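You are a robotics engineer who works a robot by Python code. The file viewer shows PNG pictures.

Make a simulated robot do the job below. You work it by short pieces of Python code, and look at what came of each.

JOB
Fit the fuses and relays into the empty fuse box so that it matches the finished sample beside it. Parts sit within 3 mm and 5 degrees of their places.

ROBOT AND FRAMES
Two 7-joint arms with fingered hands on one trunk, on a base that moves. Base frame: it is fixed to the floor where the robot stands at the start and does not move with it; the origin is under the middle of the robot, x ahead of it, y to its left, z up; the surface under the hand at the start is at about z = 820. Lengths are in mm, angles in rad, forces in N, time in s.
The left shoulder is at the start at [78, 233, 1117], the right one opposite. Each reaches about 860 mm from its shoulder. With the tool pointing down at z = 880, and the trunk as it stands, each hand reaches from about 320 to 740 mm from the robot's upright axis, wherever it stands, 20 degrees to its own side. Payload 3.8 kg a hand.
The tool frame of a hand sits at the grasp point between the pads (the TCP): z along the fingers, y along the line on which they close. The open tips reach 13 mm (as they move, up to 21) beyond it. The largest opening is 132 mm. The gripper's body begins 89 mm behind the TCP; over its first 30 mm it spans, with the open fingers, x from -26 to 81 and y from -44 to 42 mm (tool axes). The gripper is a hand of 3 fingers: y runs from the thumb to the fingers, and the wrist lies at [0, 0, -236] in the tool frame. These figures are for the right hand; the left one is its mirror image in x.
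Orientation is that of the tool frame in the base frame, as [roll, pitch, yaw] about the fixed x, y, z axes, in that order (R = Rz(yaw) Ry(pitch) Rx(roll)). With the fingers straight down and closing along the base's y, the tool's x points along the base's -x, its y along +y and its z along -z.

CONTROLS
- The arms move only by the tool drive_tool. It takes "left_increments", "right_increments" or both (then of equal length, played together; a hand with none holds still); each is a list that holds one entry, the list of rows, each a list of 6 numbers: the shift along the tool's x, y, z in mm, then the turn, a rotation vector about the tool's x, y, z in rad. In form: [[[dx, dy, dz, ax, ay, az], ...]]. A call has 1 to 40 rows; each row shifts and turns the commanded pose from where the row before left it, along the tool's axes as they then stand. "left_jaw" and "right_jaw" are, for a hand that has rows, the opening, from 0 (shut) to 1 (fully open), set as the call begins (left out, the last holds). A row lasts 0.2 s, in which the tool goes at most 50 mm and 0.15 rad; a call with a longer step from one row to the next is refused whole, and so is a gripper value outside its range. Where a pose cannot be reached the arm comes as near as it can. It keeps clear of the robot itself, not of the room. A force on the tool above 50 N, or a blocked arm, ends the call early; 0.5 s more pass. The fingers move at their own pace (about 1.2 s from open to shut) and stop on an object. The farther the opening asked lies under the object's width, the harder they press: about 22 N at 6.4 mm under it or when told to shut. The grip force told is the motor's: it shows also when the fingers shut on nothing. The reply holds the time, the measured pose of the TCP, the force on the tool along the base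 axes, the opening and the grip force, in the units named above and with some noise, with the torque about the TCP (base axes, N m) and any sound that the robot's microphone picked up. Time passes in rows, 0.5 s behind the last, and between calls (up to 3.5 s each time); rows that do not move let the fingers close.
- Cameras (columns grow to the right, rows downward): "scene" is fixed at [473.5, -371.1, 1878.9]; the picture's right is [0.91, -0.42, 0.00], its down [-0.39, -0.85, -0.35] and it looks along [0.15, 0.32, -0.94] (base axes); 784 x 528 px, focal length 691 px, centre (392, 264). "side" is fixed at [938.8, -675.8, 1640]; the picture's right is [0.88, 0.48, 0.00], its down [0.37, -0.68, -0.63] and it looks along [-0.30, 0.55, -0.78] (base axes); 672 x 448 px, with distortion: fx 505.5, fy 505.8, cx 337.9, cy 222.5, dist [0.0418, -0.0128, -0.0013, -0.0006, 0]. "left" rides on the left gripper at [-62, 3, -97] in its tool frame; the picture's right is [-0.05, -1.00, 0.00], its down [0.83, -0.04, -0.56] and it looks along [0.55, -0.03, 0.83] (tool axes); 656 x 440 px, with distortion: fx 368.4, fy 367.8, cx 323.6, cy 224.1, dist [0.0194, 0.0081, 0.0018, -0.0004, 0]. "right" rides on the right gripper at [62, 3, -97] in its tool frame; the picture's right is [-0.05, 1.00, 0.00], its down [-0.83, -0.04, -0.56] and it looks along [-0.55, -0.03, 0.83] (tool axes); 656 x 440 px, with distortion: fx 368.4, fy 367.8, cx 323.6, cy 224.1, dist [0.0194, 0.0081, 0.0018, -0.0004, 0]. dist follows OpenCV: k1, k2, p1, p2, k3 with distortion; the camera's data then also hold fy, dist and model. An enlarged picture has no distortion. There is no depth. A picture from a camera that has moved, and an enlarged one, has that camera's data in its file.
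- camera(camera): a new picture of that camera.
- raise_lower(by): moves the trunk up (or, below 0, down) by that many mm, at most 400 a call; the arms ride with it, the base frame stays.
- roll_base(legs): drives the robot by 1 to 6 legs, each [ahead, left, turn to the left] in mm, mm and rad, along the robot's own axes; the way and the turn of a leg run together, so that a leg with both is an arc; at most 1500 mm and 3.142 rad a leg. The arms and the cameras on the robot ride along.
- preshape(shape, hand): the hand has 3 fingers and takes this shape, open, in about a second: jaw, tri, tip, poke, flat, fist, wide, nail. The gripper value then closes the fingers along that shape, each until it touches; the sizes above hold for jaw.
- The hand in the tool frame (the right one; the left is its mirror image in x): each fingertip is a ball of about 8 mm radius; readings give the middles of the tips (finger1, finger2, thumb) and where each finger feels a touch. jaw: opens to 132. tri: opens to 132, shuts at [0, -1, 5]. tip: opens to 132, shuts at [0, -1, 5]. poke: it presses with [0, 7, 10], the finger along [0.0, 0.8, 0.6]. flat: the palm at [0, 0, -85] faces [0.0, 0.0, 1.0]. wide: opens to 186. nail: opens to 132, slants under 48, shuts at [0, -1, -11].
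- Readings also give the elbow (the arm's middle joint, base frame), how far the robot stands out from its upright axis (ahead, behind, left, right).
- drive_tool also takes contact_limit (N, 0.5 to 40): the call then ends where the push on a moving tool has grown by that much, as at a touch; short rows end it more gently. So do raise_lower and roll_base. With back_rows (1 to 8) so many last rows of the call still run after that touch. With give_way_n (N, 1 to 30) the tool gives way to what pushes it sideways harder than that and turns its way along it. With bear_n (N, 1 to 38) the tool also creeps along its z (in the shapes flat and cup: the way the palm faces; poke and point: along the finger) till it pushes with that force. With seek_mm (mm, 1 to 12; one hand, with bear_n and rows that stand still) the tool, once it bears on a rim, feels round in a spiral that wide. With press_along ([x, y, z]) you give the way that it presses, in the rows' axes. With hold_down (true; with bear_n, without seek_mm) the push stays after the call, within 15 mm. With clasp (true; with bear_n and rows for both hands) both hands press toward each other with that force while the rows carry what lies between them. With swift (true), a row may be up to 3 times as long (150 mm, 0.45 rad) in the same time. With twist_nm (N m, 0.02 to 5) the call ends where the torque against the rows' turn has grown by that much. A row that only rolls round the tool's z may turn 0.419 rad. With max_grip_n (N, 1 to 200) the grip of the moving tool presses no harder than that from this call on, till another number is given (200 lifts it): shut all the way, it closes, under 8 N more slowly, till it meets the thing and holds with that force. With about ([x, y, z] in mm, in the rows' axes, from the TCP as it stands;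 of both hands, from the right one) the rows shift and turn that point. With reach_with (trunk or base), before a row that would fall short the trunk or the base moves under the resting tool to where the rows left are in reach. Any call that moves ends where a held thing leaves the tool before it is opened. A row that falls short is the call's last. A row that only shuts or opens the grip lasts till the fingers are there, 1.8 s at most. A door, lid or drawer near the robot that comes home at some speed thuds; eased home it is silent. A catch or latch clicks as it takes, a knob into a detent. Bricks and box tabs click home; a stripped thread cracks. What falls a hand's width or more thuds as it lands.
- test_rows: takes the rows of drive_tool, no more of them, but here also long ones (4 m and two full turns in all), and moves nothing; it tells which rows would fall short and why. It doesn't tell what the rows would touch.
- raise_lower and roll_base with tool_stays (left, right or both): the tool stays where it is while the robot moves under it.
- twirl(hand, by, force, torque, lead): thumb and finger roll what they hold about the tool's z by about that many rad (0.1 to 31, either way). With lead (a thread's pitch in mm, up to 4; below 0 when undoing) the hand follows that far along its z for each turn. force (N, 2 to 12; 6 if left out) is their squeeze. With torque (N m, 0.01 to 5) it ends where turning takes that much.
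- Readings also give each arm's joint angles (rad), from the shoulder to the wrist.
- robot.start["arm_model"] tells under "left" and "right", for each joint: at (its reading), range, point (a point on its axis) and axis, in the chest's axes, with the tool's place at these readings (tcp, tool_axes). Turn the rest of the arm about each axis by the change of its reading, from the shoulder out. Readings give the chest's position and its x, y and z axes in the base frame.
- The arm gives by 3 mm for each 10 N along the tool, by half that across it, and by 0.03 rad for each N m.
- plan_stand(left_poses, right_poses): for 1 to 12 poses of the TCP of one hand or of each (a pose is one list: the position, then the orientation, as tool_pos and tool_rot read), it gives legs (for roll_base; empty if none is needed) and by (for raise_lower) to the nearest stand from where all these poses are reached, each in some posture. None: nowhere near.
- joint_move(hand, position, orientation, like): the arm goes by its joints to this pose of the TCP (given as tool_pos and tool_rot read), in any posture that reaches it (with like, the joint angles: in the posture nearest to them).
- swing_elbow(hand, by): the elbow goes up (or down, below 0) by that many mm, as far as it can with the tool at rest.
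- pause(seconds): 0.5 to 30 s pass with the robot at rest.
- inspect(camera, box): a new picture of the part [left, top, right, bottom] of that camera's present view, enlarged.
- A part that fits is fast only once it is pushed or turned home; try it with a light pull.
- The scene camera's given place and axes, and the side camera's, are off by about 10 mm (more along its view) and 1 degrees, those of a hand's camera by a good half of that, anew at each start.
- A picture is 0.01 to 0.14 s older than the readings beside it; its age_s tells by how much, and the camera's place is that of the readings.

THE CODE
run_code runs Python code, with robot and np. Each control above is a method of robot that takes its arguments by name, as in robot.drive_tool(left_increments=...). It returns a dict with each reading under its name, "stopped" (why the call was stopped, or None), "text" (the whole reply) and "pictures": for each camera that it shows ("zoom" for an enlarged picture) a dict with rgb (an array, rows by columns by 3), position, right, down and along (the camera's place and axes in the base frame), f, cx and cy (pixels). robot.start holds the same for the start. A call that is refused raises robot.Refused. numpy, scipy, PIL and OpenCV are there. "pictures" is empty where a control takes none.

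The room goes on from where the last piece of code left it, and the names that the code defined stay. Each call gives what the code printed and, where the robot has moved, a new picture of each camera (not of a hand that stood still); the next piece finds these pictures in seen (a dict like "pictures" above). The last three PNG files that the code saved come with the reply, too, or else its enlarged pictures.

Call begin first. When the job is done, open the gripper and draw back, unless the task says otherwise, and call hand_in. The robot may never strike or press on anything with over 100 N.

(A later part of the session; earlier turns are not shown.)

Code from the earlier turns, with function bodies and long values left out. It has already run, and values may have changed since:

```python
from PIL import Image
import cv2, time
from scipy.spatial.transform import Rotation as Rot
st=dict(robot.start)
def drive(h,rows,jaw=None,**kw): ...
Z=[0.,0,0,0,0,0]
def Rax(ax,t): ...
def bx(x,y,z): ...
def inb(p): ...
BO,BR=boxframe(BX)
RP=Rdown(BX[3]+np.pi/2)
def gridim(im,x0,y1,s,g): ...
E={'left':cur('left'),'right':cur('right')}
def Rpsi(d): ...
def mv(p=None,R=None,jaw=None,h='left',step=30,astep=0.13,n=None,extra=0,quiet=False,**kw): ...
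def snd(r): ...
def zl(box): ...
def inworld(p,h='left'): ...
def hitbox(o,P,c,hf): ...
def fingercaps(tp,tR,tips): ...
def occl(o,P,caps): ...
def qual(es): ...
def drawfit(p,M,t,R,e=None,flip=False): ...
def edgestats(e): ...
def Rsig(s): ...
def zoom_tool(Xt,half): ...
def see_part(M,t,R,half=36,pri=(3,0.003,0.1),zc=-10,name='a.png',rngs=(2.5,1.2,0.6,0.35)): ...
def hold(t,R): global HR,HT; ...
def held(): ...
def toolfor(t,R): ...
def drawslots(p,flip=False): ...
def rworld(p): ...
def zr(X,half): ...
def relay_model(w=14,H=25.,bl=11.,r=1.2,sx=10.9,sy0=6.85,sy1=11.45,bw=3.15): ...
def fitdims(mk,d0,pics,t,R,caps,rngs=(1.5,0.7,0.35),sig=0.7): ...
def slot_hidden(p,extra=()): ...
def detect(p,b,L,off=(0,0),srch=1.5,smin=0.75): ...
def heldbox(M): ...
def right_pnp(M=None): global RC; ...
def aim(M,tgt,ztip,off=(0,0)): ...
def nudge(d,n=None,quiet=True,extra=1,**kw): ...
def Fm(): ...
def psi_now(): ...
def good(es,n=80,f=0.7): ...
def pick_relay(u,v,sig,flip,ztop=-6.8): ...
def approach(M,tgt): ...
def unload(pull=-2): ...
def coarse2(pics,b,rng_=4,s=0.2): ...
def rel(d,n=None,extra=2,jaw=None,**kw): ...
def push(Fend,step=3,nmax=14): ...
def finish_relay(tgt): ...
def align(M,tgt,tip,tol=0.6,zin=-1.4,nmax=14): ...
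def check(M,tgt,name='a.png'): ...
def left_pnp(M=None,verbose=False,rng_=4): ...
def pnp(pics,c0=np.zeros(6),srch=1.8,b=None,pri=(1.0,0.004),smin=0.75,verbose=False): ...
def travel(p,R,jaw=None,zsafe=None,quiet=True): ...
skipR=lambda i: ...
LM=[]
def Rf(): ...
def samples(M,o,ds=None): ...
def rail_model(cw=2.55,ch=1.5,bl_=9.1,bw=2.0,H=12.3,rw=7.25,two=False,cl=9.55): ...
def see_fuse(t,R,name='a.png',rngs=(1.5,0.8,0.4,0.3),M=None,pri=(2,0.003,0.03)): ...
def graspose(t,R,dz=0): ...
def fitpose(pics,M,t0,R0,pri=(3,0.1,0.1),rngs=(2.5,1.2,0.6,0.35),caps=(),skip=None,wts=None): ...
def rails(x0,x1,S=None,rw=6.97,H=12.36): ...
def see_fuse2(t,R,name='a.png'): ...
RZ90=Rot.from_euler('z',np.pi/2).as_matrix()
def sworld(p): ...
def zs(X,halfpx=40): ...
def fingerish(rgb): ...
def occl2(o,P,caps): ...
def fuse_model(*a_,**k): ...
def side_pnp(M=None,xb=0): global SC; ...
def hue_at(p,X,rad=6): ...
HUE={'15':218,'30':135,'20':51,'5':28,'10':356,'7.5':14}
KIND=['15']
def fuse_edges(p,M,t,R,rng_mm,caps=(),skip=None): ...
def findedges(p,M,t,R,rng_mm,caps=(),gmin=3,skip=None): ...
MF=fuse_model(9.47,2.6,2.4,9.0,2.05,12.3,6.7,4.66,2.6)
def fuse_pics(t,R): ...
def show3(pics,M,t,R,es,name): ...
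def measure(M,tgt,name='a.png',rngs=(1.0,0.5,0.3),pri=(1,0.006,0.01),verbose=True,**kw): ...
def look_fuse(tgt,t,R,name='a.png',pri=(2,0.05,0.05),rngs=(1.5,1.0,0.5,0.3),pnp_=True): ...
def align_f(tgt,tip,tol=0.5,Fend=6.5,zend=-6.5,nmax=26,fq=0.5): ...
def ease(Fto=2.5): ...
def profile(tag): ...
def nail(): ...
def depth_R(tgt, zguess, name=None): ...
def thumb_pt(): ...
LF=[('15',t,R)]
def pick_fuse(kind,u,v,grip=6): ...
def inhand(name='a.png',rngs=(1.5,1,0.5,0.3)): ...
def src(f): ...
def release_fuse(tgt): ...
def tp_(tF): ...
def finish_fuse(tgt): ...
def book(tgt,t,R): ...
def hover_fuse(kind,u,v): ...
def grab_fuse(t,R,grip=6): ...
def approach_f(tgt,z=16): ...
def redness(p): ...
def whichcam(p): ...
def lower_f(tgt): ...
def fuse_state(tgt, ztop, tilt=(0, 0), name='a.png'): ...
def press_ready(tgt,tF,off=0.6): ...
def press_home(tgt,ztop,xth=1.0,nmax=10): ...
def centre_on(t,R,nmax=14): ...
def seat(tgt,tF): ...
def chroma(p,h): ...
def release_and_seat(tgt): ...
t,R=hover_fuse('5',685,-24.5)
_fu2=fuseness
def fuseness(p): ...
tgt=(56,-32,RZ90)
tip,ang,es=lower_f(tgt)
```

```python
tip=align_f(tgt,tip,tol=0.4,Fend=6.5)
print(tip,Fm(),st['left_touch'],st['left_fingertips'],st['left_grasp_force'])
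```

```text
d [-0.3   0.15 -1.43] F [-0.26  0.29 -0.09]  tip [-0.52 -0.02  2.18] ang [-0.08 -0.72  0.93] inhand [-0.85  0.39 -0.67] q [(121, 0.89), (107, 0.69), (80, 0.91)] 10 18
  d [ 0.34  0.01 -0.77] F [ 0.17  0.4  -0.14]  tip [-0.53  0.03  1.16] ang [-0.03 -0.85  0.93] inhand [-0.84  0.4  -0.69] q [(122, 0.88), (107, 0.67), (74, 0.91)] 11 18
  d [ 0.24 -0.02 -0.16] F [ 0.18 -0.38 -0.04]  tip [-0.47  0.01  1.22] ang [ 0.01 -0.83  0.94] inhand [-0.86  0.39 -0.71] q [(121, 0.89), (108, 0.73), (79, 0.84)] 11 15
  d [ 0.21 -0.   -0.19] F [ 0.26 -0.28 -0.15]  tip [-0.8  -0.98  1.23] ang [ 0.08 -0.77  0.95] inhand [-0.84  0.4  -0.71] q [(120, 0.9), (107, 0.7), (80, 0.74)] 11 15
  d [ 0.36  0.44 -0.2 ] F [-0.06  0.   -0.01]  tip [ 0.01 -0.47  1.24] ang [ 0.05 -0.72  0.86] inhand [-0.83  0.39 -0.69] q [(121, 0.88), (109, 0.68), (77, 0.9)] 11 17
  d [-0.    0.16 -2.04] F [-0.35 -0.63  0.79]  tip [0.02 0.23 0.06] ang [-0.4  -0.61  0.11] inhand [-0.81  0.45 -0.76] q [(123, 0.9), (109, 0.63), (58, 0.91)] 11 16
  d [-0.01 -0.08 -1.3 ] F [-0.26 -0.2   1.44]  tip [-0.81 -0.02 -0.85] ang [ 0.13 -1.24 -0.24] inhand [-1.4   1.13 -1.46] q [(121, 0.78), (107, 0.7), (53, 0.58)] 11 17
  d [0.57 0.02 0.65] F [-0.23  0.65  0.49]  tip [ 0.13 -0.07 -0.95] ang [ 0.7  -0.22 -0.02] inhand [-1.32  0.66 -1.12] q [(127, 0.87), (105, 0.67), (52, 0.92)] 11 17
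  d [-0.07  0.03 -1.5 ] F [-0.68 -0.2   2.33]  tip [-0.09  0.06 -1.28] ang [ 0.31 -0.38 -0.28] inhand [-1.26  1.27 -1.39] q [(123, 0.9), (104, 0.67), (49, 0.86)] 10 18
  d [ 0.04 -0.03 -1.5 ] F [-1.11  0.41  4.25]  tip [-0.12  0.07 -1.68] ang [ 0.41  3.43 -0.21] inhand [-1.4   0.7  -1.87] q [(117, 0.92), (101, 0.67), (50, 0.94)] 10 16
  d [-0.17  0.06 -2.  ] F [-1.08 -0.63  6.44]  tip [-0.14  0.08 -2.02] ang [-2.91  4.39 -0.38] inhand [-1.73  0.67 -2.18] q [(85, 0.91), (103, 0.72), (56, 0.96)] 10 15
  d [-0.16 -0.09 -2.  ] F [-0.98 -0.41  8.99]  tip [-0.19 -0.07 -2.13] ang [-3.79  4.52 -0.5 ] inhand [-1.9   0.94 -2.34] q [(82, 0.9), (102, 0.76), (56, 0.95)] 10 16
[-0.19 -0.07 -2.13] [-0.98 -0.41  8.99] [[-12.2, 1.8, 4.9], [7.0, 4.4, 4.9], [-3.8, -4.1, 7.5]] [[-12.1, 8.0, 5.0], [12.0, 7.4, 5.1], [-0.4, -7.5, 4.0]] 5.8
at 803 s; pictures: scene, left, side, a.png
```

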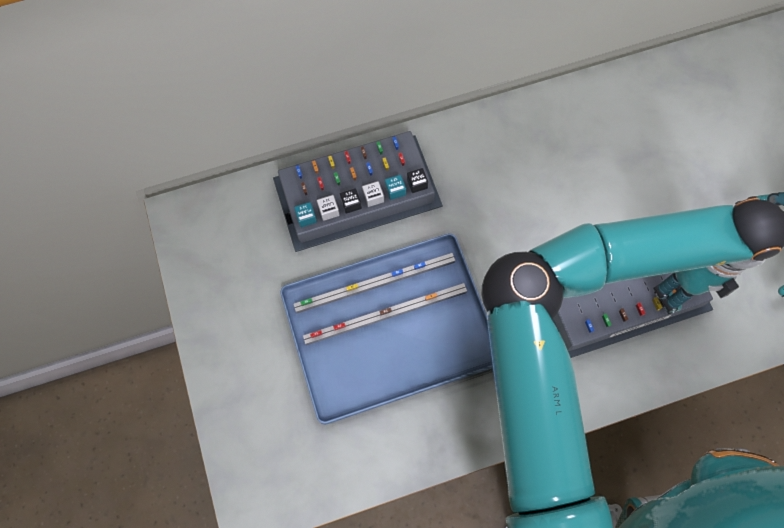

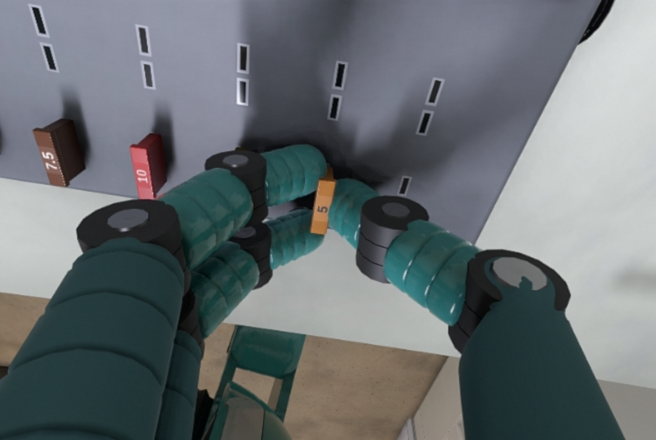

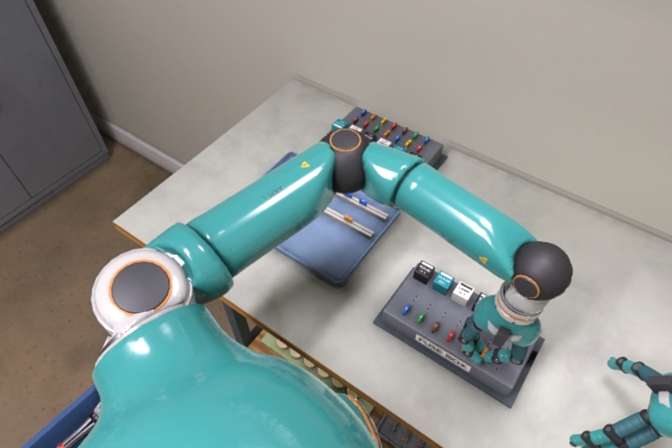

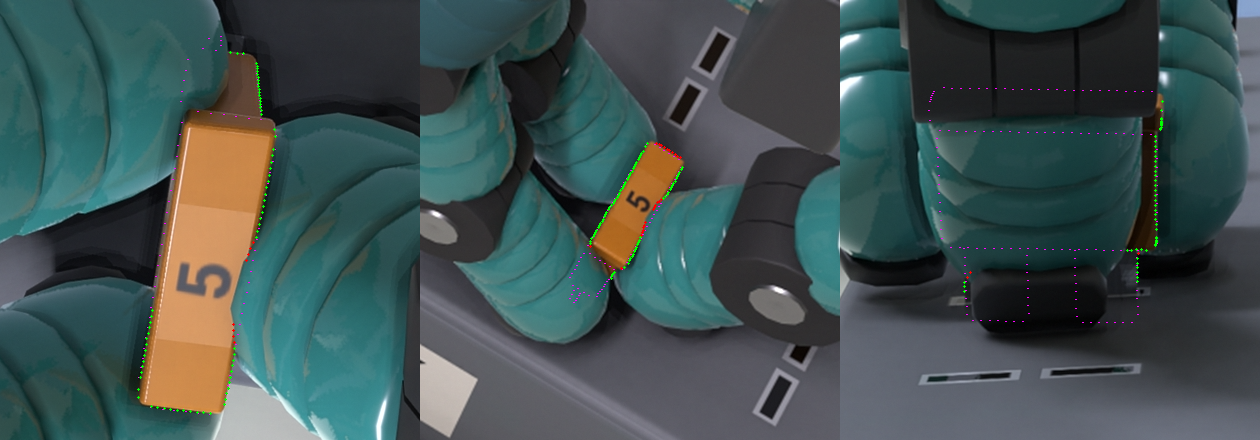

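```python
t,R=release_fuse(tgt)
tF,RF,tip,ang,es=look_fuse(tgt,bx(tgt[0],tgt[1],inb(t)[2]),BR@tgt[2])
```

```text
ease [[0.1, -0.4, 6.7], [0.2, -0.8, 2.8]]
  open 7.1 [[-12.2, 13.5, 4.9], [13.1, 10.7, 5.3], [-0.4, -12.5, 4.6]] [[-12.2, 26.5, 3.4], None, [-4.7, -14.8, 15.7]] [ 0.   -0.05  3.07]
  up [-0.28  0.65 -0.17] None
  look tip [ 0.04 -0.42 -1.98] top [-0.01  1.64 16.9 ] ang [-6.22 -0.14  0.13] [(131, 1.0), (142, 0.86), (137, 0.7)]
at 810 s; pictures: scene, left, side, a.png
```

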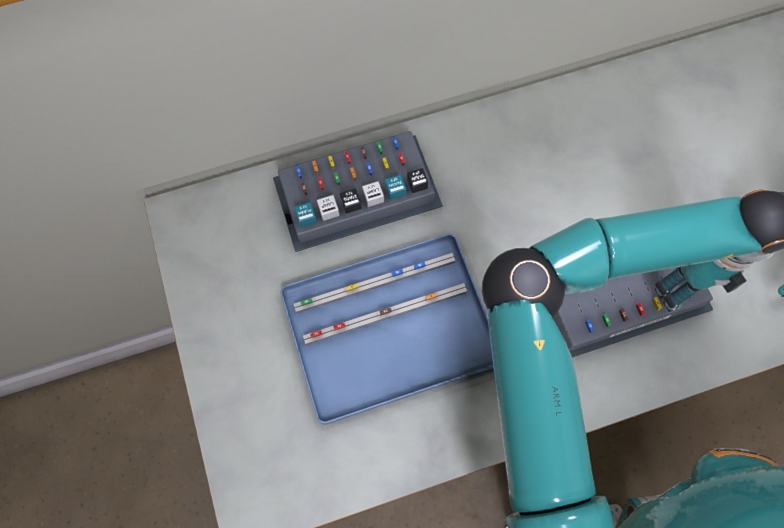

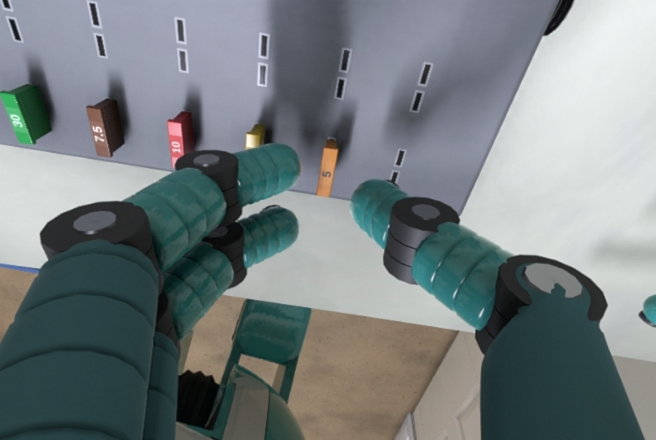

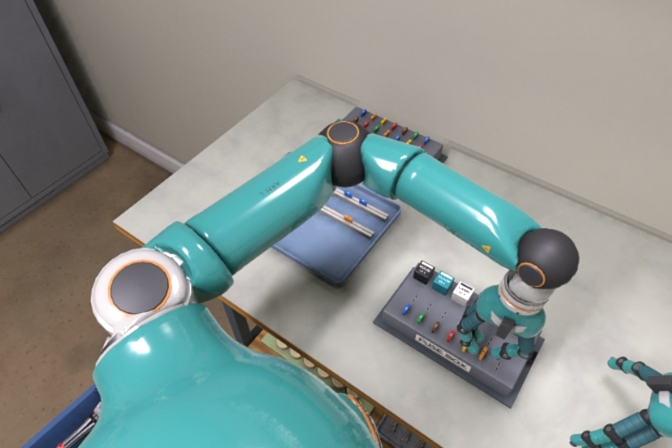

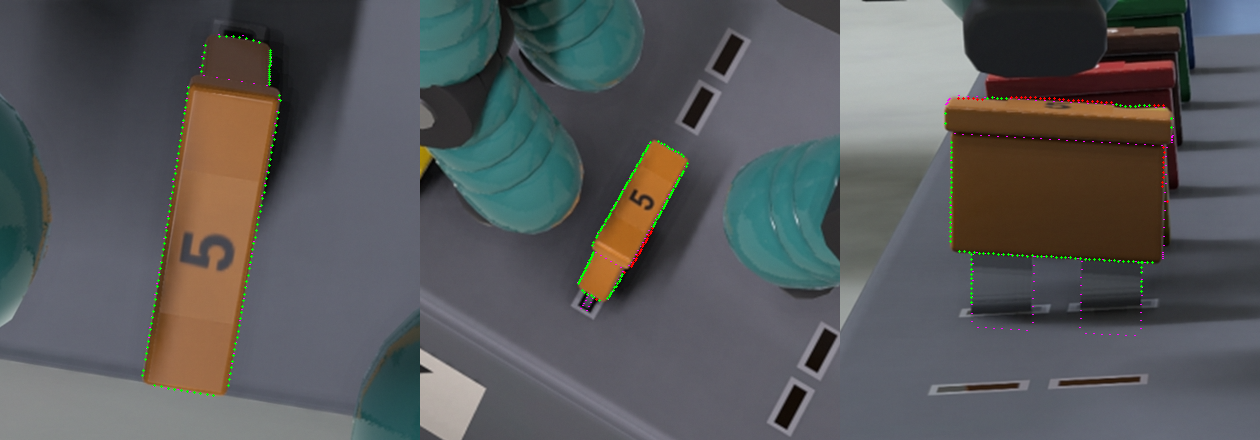

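```python
t,R=seat(tgt,bx(tgt[0]+0.0,tgt[1]+0.3,17.3))
```

```text
thumb err [ 1.53 -1.37  3.91] [0.3, -3.3, 1.6] [-0.1   0.36  0.07]
  thumb err [ 0.99 -1.25  0.13] [0.3, -3.3, 1.6] [-0.08  0.05  0.14]
  thumb err [0.37 0.06 0.14] [0.3, -3.3, 1.6] [ 0.32  0.42 -0.31]
  touch [0.37 1.3  1.38] [-0.29 -0.41  0.89]
  touch [1.04 0.22 0.98] [0.12 0.64 1.98]
  d 0.5 -1.8 F [-0.08 -0.61  4.3 ] th [-0.52  1.   17.36] top [-0.   -0.17 16.74] 92 
  d 1.36 -1.0 F [ 0.23 -1.14  6.29] th [ 0.31  1.2  17.  ] top [-0.   -0.01 16.53] 87 
  d 0.7 -1.8 F [ 0.06 -0.43  7.65] th [ 1.34  1.17 15.89] top [-0.   -0.06 15.5 ] 77 
  d 0.14 -1.8 F [-0.07  0.29  8.41] th [ 1.39  0.82 16.43] top [-0.   -0.12 15.19] 76 
  d 0.11 -1.8 F [-0.37  0.13  7.31] th [ 1.48  0.85 14.02] top [-0.    0.   12.91] 64 {'heard': 'snap'}
  d 0.06 -1.8 F [-0.4  -0.52  8.95] th [ 2.06  0.82 13.03] top [-0.   -0.13 13.37] 29 
  d -0.26 -1.8 F [-0.68 -0.09 11.62] th [ 1.65  0.83 12.97] top [-0.   -0.11 13.16] 30 
  d -0.04 -1.8 F [-1.08 -0.7  14.32] th [ 1.62  0.83 12.7 ] top [-0.   -0.06 13.1 ] 32 {'left_touch': [None, None, [0.1, 0.4, 7.1]]}
  d -0.01 -1.8 F [-1.69  0.12 16.3 ] th [ 2.08  0.79 12.47] top [-0.   -0.08 12.93] 38 {'left_touch': [None, [7.3, 0.7, 6.4], [0.5, 0.9, 6.7]]}
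  d -0.27 -1.8 F [-1.    0.   20.91] th [ 2.11  0.77 12.2 ] top [-0.   -0.13 12.88] 37 {'left_touch': [None, [8.8, 1.0, 7.6], [-0.4, -0.2, 7.2]]}
  snapped True
  look tip [ 0.22 -0.29 -6.81] top [-0.01  0.08 12.19] ang [-1.12 -0.72  0.01] [(119, 0.92), (121, 0.78), (73, 0.6)]
at 829 s; pictures: scene, left, side, a.png
```

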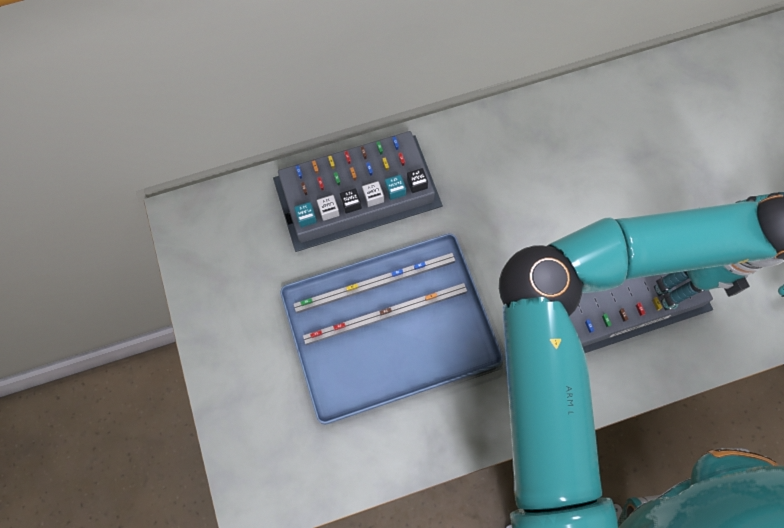

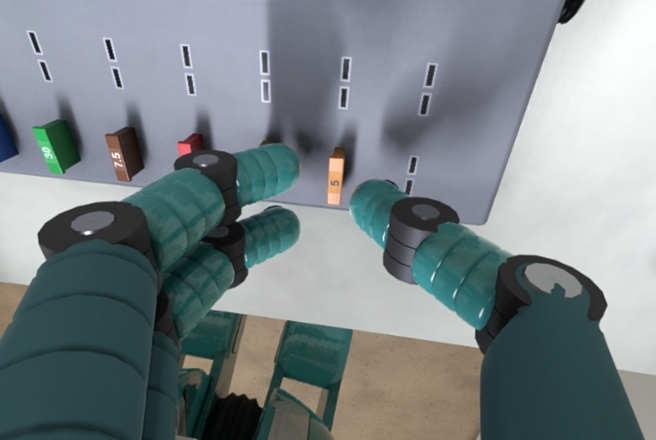

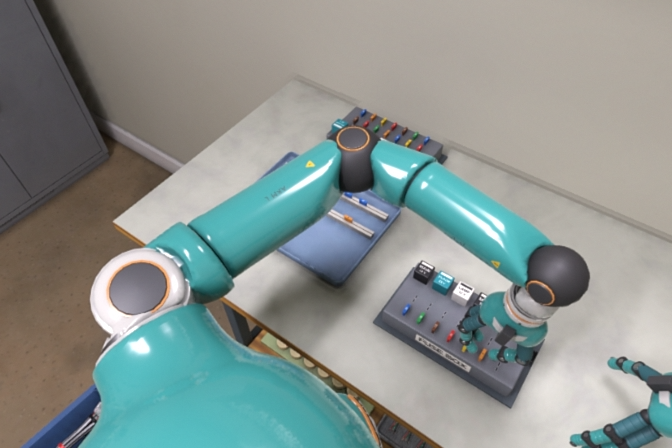

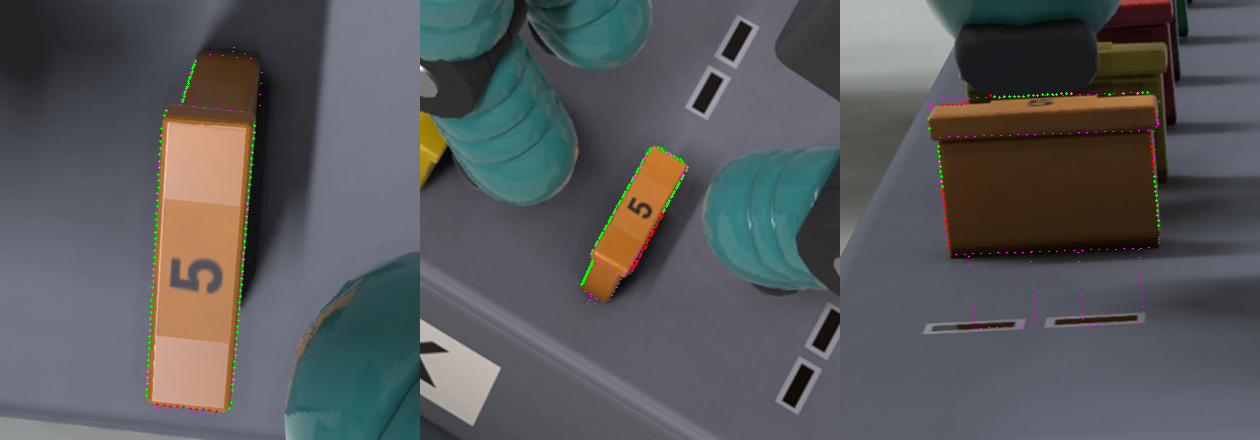

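```python
book(tgt,t,R)
def press_home(tgt,ztop,xth=1.0,nmax=10):
    snapped=False
    for k in range(nmax):
        F=Fm();e=(thumb_pt()-[tgt[0],tgt[1],0])[0]-xth
        dx=np.clip(-0.55*e,-0.8,1.2)+((0.7 if F[2]<6 else 0.3) if not snapped else 0);dz=-1.0 if abs(e)>1.5 else -1.8
        r=rel([dx,np.clip(0.1*F[1],-.3,.3),dz]);assert not r['stopped'],r['text']
        was=snapped;snapped|='snap' in str(r.get('heard',''))
        left_pnp();d=depth_R(tgt,ztop,'a.png');ztop=d[0][2]
        print('  d',round(dx,2),dz,'F',Fm(),'th',thumb_pt()-[tgt[0],tgt[1],0],'top',round(ztop,2),d[2],r.get('heard',''))
        if (was and Fm()[2]>8.3) or Fm()[2]>17: break
    return ztop,snapped
def finish_fuse(tgt):
    F=Fm()[2];rel([-1,0,4+0.55*F],n=5);rel([0,0,13],n=3);drive('left',[Z,Z,Z],jaw=16/132)
    t,R,tip,ang,es=look_fuse(tgt,bx(tgt[0],tgt[1],12.1),BR@tgt[2],pri=(1,0.03,0.03),rngs=(1,.5,.3))
    return t,R
t,R=hover_fuse('15',646,30.5)
grab_fuse(t,R)
```

```text
booked 5 (56, -32) 6
  hover [646.7   29.66 848.25] [(250, 0.96)]
  hue [223.59   0.49   0.36] [222.19   0.63   0.6 ]
  fuse uvz [645.27  28.84 847.84] yaw 180.0 rail True 847.83 [(246, 0.9)] [(140, 0.85)]
     dt [-1.43  0.81  3.41]
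  fuse uvz [645.93  29.04 847.58] yaw 179.95 rail True 847.59 [(246, 0.89)] [(144, 0.94)]
     dt [0.02 0.17 0.94]
  fuse uvz [647.35  29.65 848.17] yaw 179.83 rail True 848.18 [(247, 0.86)] [(145, 0.92)]
     dt [ 1.43 -0.51 -0.05]
  fuse uvz [646.98  30.22 848.18] yaw 179.88 rail True 848.18 [(246, 0.84)] [(145, 0.93)]
     dt [ 0.46 -0.87 -0.04]
  fuse uvz [646.24  30.04 848.03] yaw 179.83 rail True 848.02 [(246, 0.85)] [(144, 0.93)]
     dt [-0.48 -0.32  0.13]
  fuse uvz [646.3   30.28 849.07] yaw 179.76 rail True 849.07 [(246, 0.86)] [(145, 0.92)]
     dt [-0.21 -0.43 -0.97]
  fuse uvz [645.98  30.49 848.55] yaw 179.84 rail True 848.54 [(247, 0.87)] [(144, 0.93)]
     dt [-0.44 -0.46 -0.03]
  fuse uvz [645.59  29.67 848.46] yaw 179.86 rail True 848.46 [(245, 0.9)] [(144, 0.91)]
     dt [-0.65  0.56  0.07]
  fuse uvz [646.1   29.11 848.42] yaw 179.89 rail True 848.43 [(243, 0.95)] [(145, 0.87)]
     dt [0.14 0.88 0.08]
  left to go [0.14 0.88 0.08] F [ 0.17 -0.27  0.36]
  pre [0.43 1.67 1.72]
  grip 0.0 6.1 [[-11.6, 10.2, 5.0], [12.2, 8.0, 6.0], [-0.2, -7.9, 4.6]] [[-9.6, 2.0, 3.4], [10.9, 4.0, 7.1], [0.0, -2.4, 4.0]] [-0.07 -0.36  1.04]
  inhand [0.77 0.87 0.78] [ 4.92 -0.44  3.04] [(102, 0.88)] 0.0 6.4
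  inhand [0.76 0.81 0.74] [ 5.4  -0.4   2.94] [(77, 0.82)] 0.0 5.6
  held 5.6 [[-11.6, 10.2, 5.0], [11.8, 7.5, 5.3], [-0.6, -8.3, 4.2]]
at 847 s; pictures: scene, left, side, c.png, b.png, a.png
```

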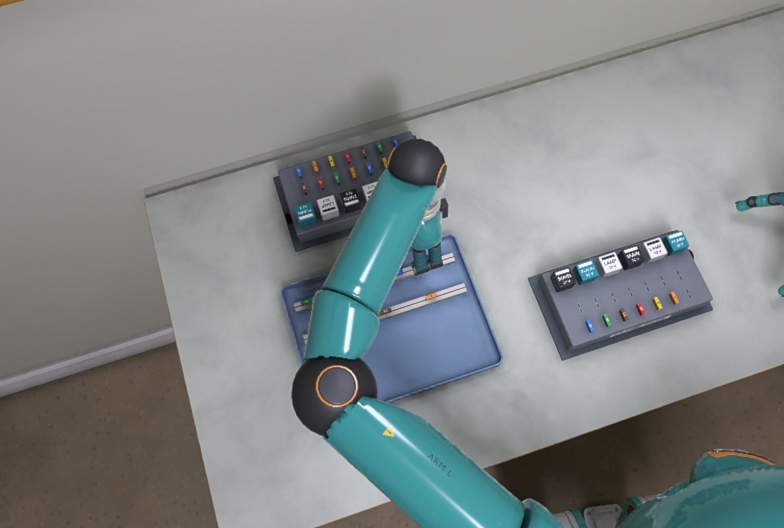

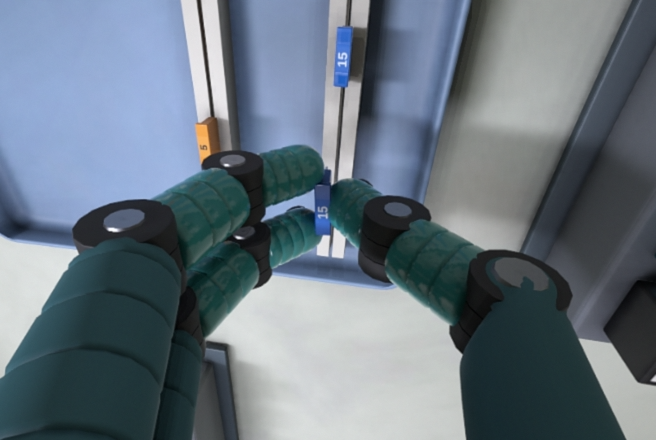

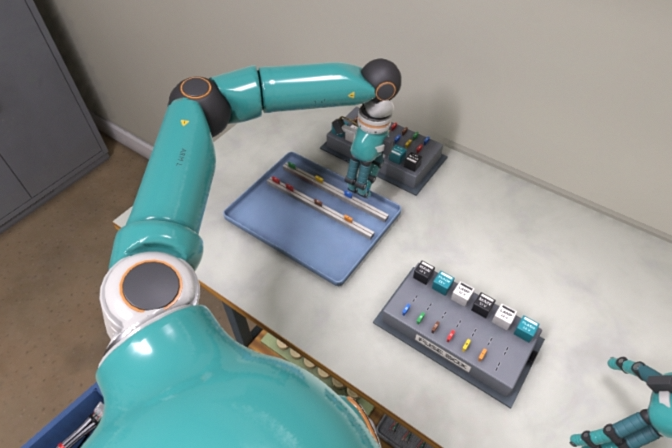

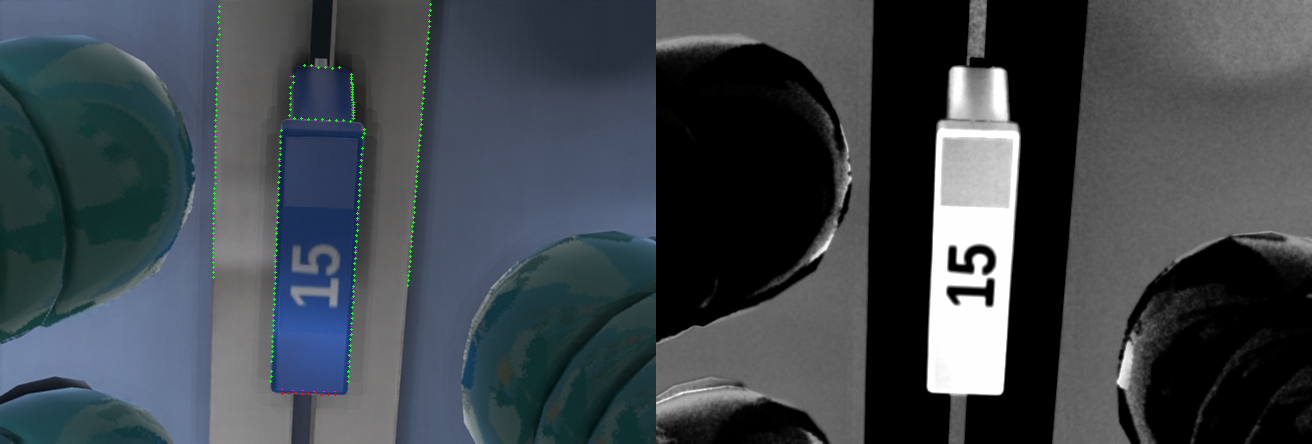

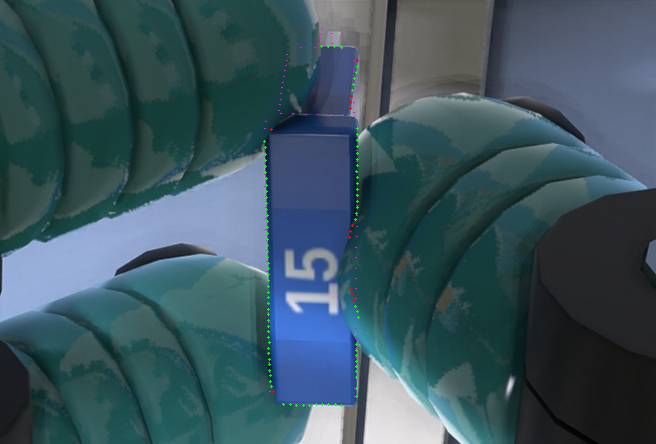

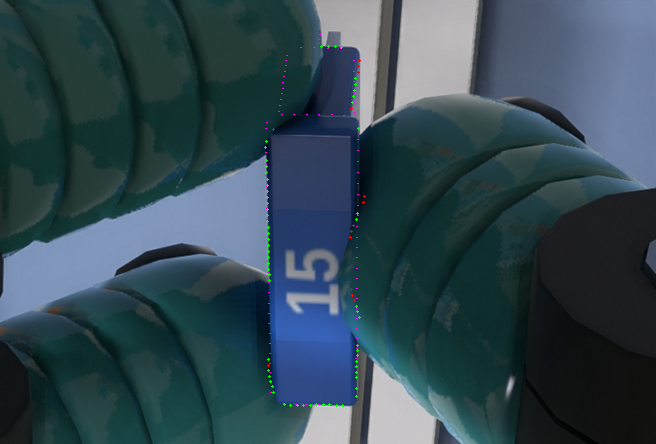

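```python
_fu3=fuseness
def fuseness(p):
    k=KIND[0];key='_r'+k
    if key not in p and k=='15' and whichcam(p)=='left':
        hsv=cv2.cvtColor(cv2.GaussianBlur(np.ascontiguousarray(p['rgb']).astype(np.float32)/255,(0,0),0.7),cv2.COLOR_RGB2HSV)
        dh=(hsv[...,0]-222+180)%360-180
        p[key]=(np.exp(-(dh/22)**4)*np.clip((hsv[...,1]-0.17)/0.18,0,1)*np.clip((hsv[...,2]-0.03)/0.06,0,1)).astype(np.float32)
    return _fu3(p)
def blade_view(name='b.png'):
    t,R=held();pz=fuse_pics(t,R)[0]
    Image.fromarray(cv2.resize(np.hstack([drawfit(pz,MF,t,R)[:220,228:428],np.dstack([(fuseness(pz)*255).astype(np.uint8)]*3)[:220,228:428]]),None,fx=2,fy=2)).save(name)
tgt=(84,-32,RZ90)
tip,ang,es=approach_f(tgt);blade_view()
```

```text
(9, 0.015)
  tip [-0.4  -0.98 17.06] ang [-1.65 -0.44  2.91] inhand [-0.28  0.45 -0.93] q [(83, 0.93), (107, 0.84), (88, 0.85)] 9 16
0.2 6.0 [[-11.6, 10.2, 5.0], [12.1, 7.2, 5.1], [-0.6, -8.3, 4.2]]
at 852 s; pictures: scene, left, side, a.png, b.png
```

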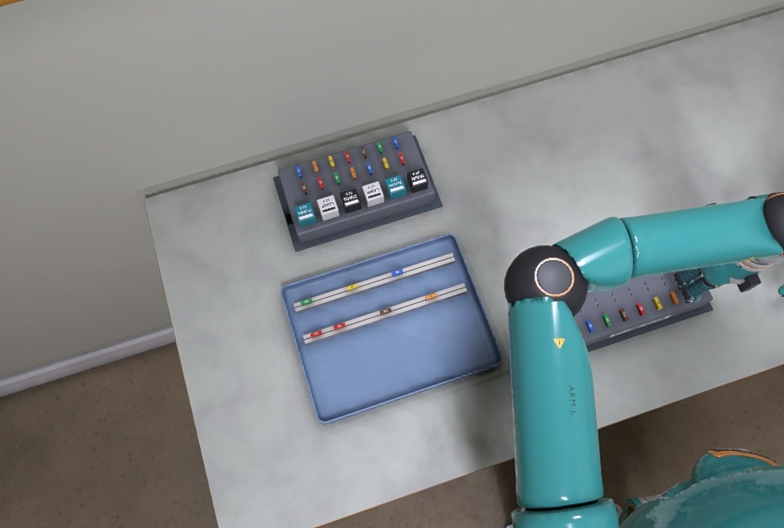

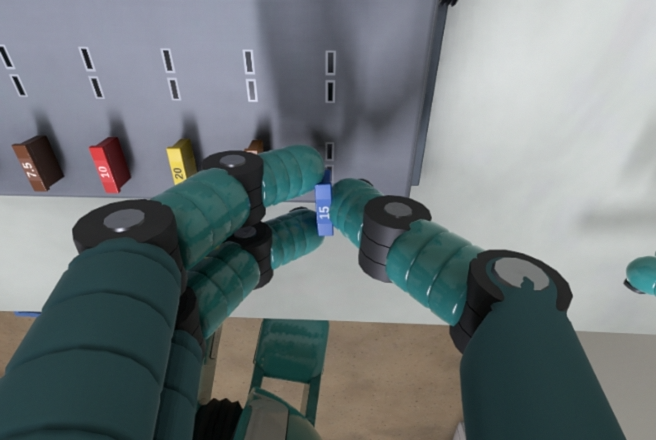

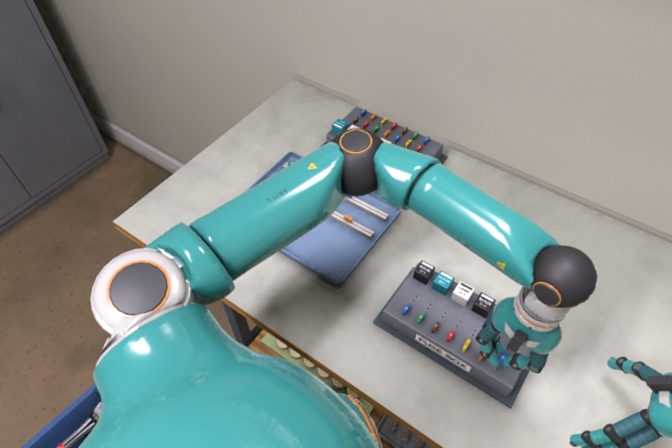

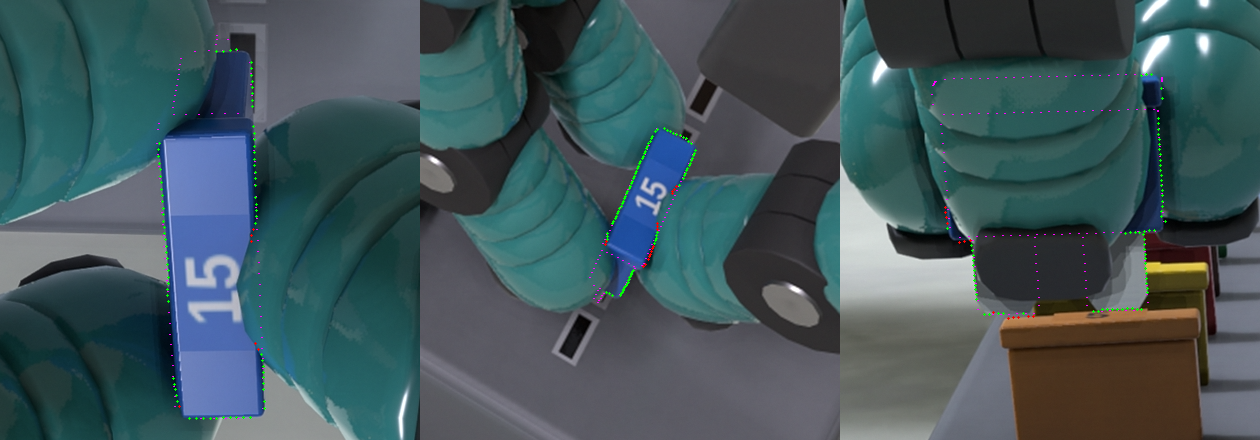

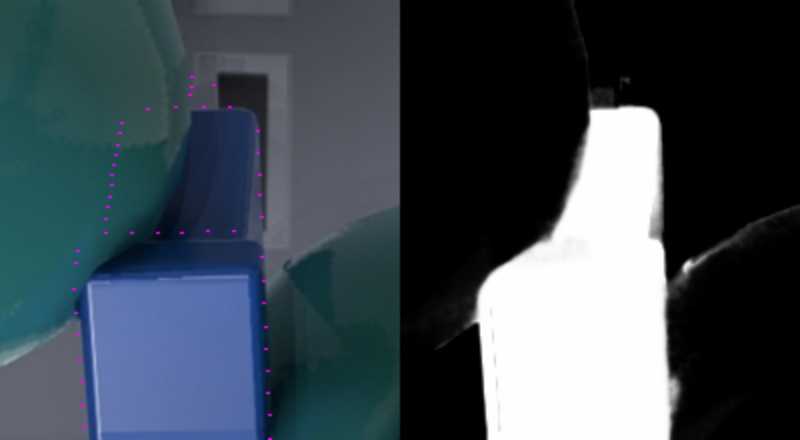

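```python
tip,ang,es=lower_f(tgt)
tip=align_f(tgt,tip,tol=0.4,Fend=6.5)
print(tip,Fm(),st['left_touch'],st['left_fingertips'],st['left_grasp_force'])
```

```text
tip [0.97 1.94 9.24] ang [ 2.27  1.02 -3.73] inhand [-0.04  0.26 -1.18] q [(98, 0.96), (111, 0.69), (76, 0.93)] 9 19
  tip [0.32 0.05 3.1 ] ang [-0.21 -0.51  0.07] inhand [-0.14  0.27 -1.34] q [(97, 0.94), (110, 0.6), (84, 0.87)] 9 16
  d [-0.11 -0.02 -2.3 ] F [0.89 0.   0.75]  tip [-0.28  0.66  0.44] ang [ 0.16 -1.77  0.22] inhand [-0.03  0.47 -1.02] q [(102, 0.8), (107, 0.53), (79, 0.84)] 9 14
  d [ 0.18 -0.43  0.28] F [1.26 0.58 0.32]  tip [0.14 0.69 0.63] ang [ 0.22 -3.17  0.25] inhand [-0.08  0.49 -1.19] q [(104, 0.9), (111, 0.69), (59, 0.85)] 9 15
  d [-0.06 -0.31  0.16] F [1.29 0.06 0.64]  tip [0.21 0.71 0.54] ang [ 0.33 -3.49  0.25] inhand [-0.07  0.5  -1.11] q [(103, 0.9), (113, 0.71), (82, 0.89)] 9 12
  d [-0.09 -0.32  0.21] F [ 0.06 -0.12 -0.02]  tip [-0.36  0.63  1.78] ang [ 0.2  -2.48  1.1 ] inhand [-0.03  0.56 -1.42] q [(100, 0.72), (106, 0.6), (83, 0.8)] 8 17
  d [ 0.16 -0.29 -0.53] F [ 0.7  -0.31 -0.22]  tip [ 0.01 -0.72  1.77] ang [ 0.   -1.22  1.42] inhand [-0.08  0.53 -1.41] q [(99, 0.75), (115, 0.58), (83, 0.81)] 9 17
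  d [-0.    0.32 -0.52] F [0.15 0.05 0.82]  tip [ 0.3  -0.63  0.6 ] ang [ 0.25 -1.56  0.58] inhand [-0.07  0.53 -1.03] q [(102, 0.91), (109, 0.52), (78, 0.83)] 10 16
  d [-0.13  0.29  0.18] F [-0.29 -0.35  0.58]  tip [-0.34 -0.55  0.5 ] ang [ 1.24 -2.29  0.3 ] inhand [ 0.02  1.18 -0.94] q [(94, 0.79), (106, 0.68), (63, 0.7)] 9 17
  d [0.16 0.25 0.24] F [-0.37 -0.55 -0.3 ]  tip [0.19 0.31 0.45] ang [ 1.17 -3.34  0.35] inhand [ 0.07  1.17 -0.79] q [(99, 0.91), (104, 0.73), (63, 0.87)] 9 16
  d [-0.07 -0.11 -1.3 ] F [-0.32  0.26  0.86]  tip [0.24 0.48 0.01] ang [ 1.74 -3.71  0.35] inhand [ 0.04  1.23 -0.94] q [(99, 0.91), (109, 0.66), (62, 0.81)] 10 17
  d [-0.08 -0.17 -1.3 ] F [0.03 0.8  2.13]  tip [-0.06  0.04 -0.93] ang [ 1.95 -4.33  0.09] inhand [-0.1   1.34 -1.33] q [(76, 0.83), (105, 0.67), (54, 0.78)] 9 15
  d [ 0.03 -0.02 -1.5 ] F [-0.57 -0.46  4.09]  tip [ 0.1   0.02 -1.55] ang [-0.02 -4.39  0.2 ] inhand [-0.08  1.38 -1.68] q [(72, 0.89), (115, 0.66), (53, 0.79)] 10 15
  d [-0.09 -0.07 -2.  ] F [-0.89 -0.32  5.84]  tip [ 0.16 -0.01 -1.93] ang [ 0.26 -4.32  0.24] inhand [-0.08  1.46 -2.06] q [(73, 0.9), (114, 0.71), (47, 0.89)] 10 16
  d [-0.13 -0.05 -2.  ] F [ 0.27 -0.42  7.66]  tip [ 0.03 -0.14 -2.74] ang [ 0.78 -5.46  0.11] inhand [ 0.02  1.59 -2.29] q [(68, 0.87), (115, 0.73), (42, 0.9)] 10 14
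[ 0.03 -0.14 -2.74] [ 0.27 -0.42  7.66] [[-8.8, 3.6, 3.9], [10.0, 2.2, 4.2], [0.1, -1.9, 5.0]] [[-12.4, 9.6, 5.1], [11.9, 7.7, 5.3], [-0.2, -7.2, 2.2]] 5.7
at 864 s; pictures: scene, left, side, a.png
```

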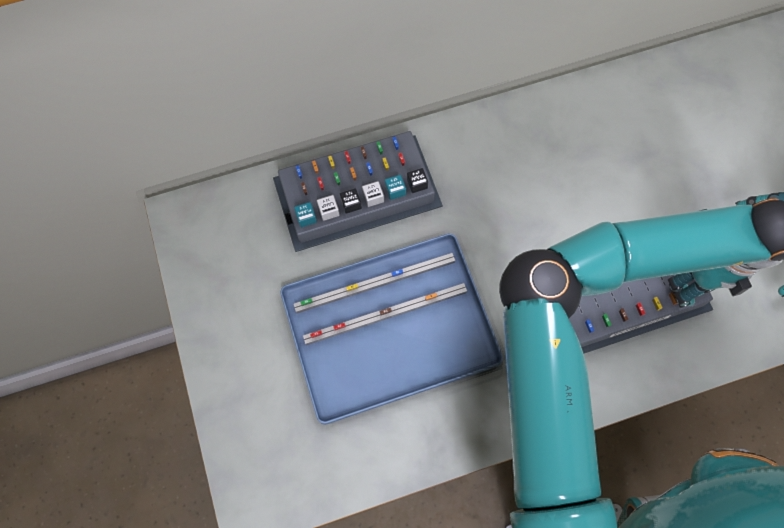

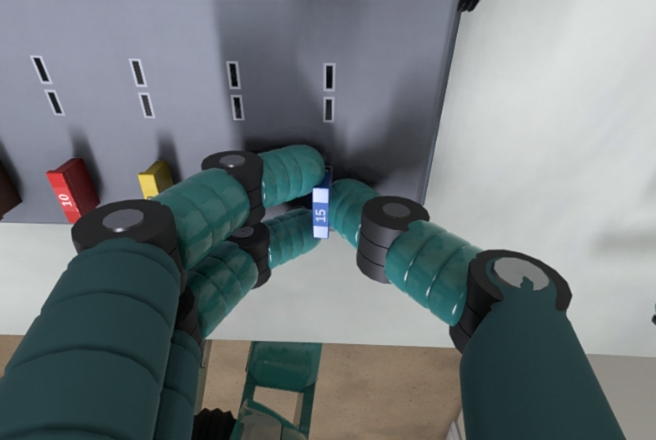

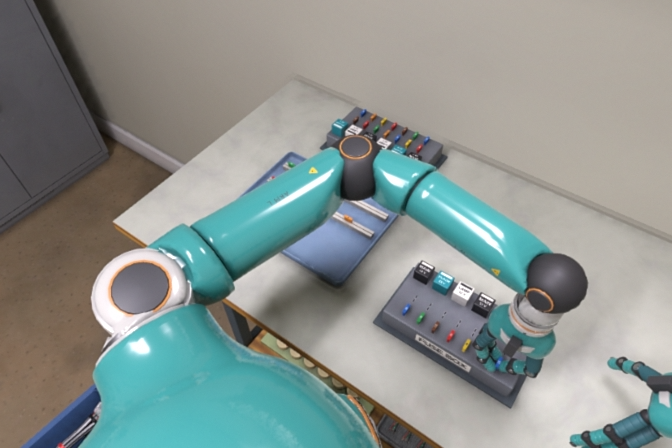

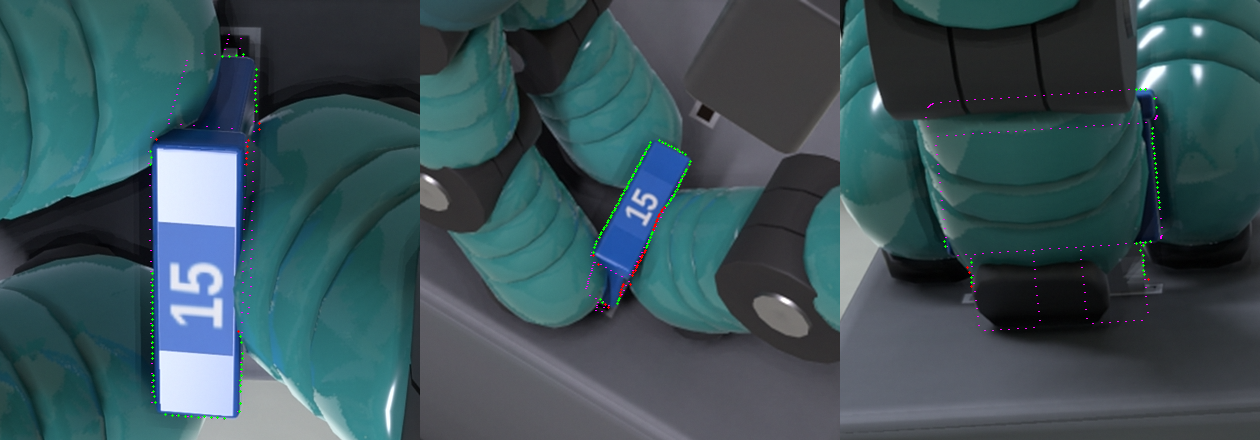

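```python
t,R=release_and_seat(tgt)
```

```text
ease [[-0.8, -0.5, 5.0], [0.1, -0.5, 3.2], [-0.1, -0.4, 1.1]]
  open 8.4 [[-12.0, 11.7, 4.5], [11.4, 12.3, 5.5], [-0.6, -12.8, 3.8]] None [-0.37 -0.1   0.31]
  up [-0.07 -0.19  0.14] None
  look tip [ 0.1  -0.11 -2.84] top [-0.07  0.02 16.16] ang [-0.39 -0.5   0.11] [(134, 0.9), (138, 0.75), (143, 0.73)]
  thumb err [0.17 0.04 2.73] [0.0, -3.6, 1.6] [-0.23 -0.45 -0.78]
  touch [1.26 1.11 3.73] [-0.23 -0.16 -0.04]
  touch [1.18 0.03 0.94] [ 0.03 -0.05  0.65]
  touch [-0.06 -0.46  0.75] [0.2  0.23 2.1 ]
  d 0.93 -1.8 F [0.66 1.25 6.43] th [ 0.69 -0.64 15.75] top 16.05 81 
  d 0.09 -1.8 F [-0.12  0.66  7.05] th [ 0.22 -0.57 15.53] top 16.03 77 
  d 0.34 -1.8 F [-0.02  0.85  8.12] th [ 0.92 -0.32 15.61] top 15.47 90 
  d -0.04 -1.8 F [-0.1  -0.01  7.24] th [ 1.04 -0.25 12.16] top 11.98 34 snap
  d -0.41 -1.8 F [ 0.04 -1.59 10.29] th [ 1.26  0.21 12.5 ] top 13.33 35 
  snapped True
  look tip [ 0.22  0.06 -7.02] top [-0.16 -0.06 11.97] ang [ 0.36 -1.13 -0.22] [(119, 0.99), (120, 0.75), (88, 0.65)]
at 885 s; pictures: scene, left, side, b.png, a.png
```

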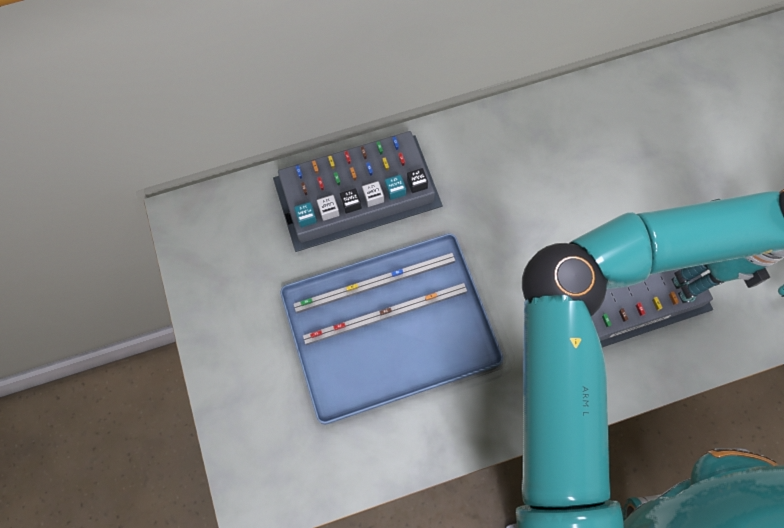

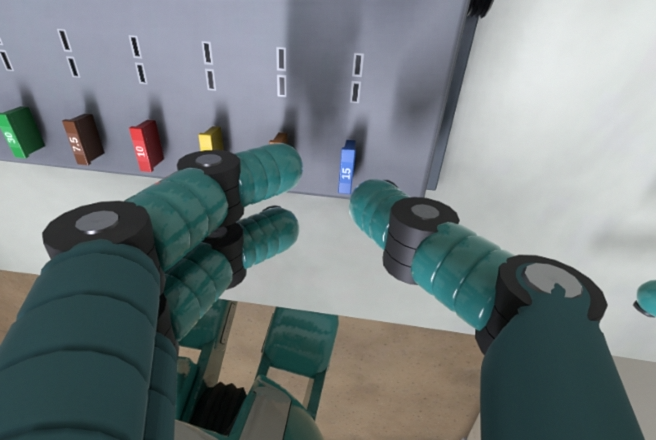

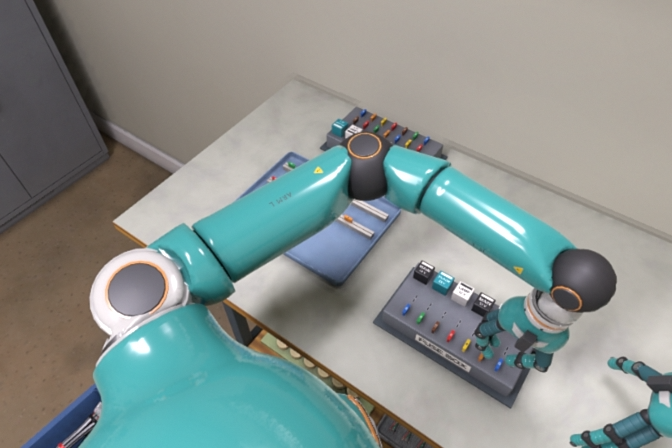

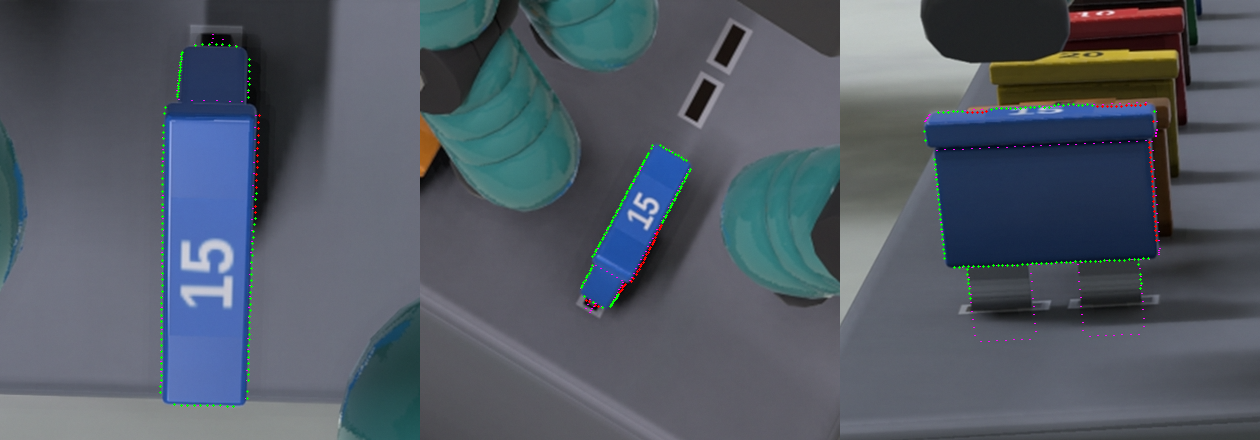

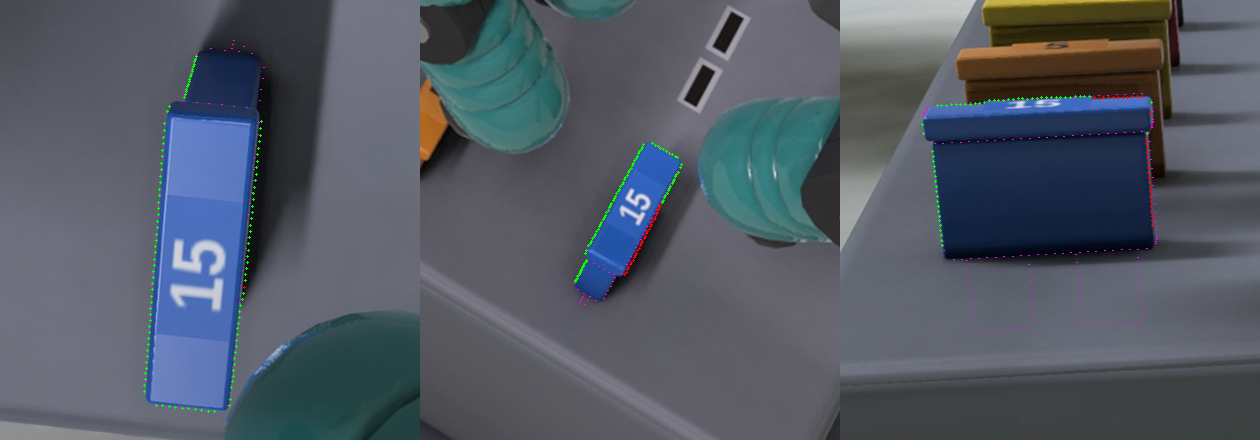

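```python
book(tgt,t,R)
rel([0,0,12],n=3)
mv(bx(0,0,40),RP@Rax([1,0,0],-0.05),step=20,extra=2)
print(left_pnp(None,rng_=6))
print([(k,inb(t).round(2).tolist()) for k,t,R in LF])
print([inb(t).round(2).tolist() for M_,t,R in LM])
p=robot.camera(camera='left')['pictures']['left']
Image.fromarray(cv2.resize(np.ascontiguousarray(p['rgb']).astype(np.uint8),None,fx=2,fy=2)).save('a.png')
```

```text
booked 15 (84, -32) 7
left uvz [ 939.48 -120.52  906.9 ] d [1.74 0.3  0.58] [-3. -3. -1.] F [0.2, 0.6, 0.2] w 16.0 g 0.1 q7 0.087 
(10, 0.012)
[('15', [-84.27, -31.8, 12.09]), ('30', [-55.96, -32.18, 12.05]), ('7.5', [-27.97, -32.03, 11.92]), ('10', [-0.01, -32.09, 12.34]), ('20', [27.84, -31.7, 12.05]), ('5', [55.99, -31.92, 12.19]), ('15', [83.84, -32.06, 11.97])]
[[-95.07, 47.92, 23.97], [-57.08, 48.03, 24.59], [-19.0, 48.01, 24.54], [19.29, 47.94, 24.34], [57.05, 48.0, 24.49], [94.85, 48.06, 24.65]]
at 887 s; pictures: scene, left, side, a.png
```

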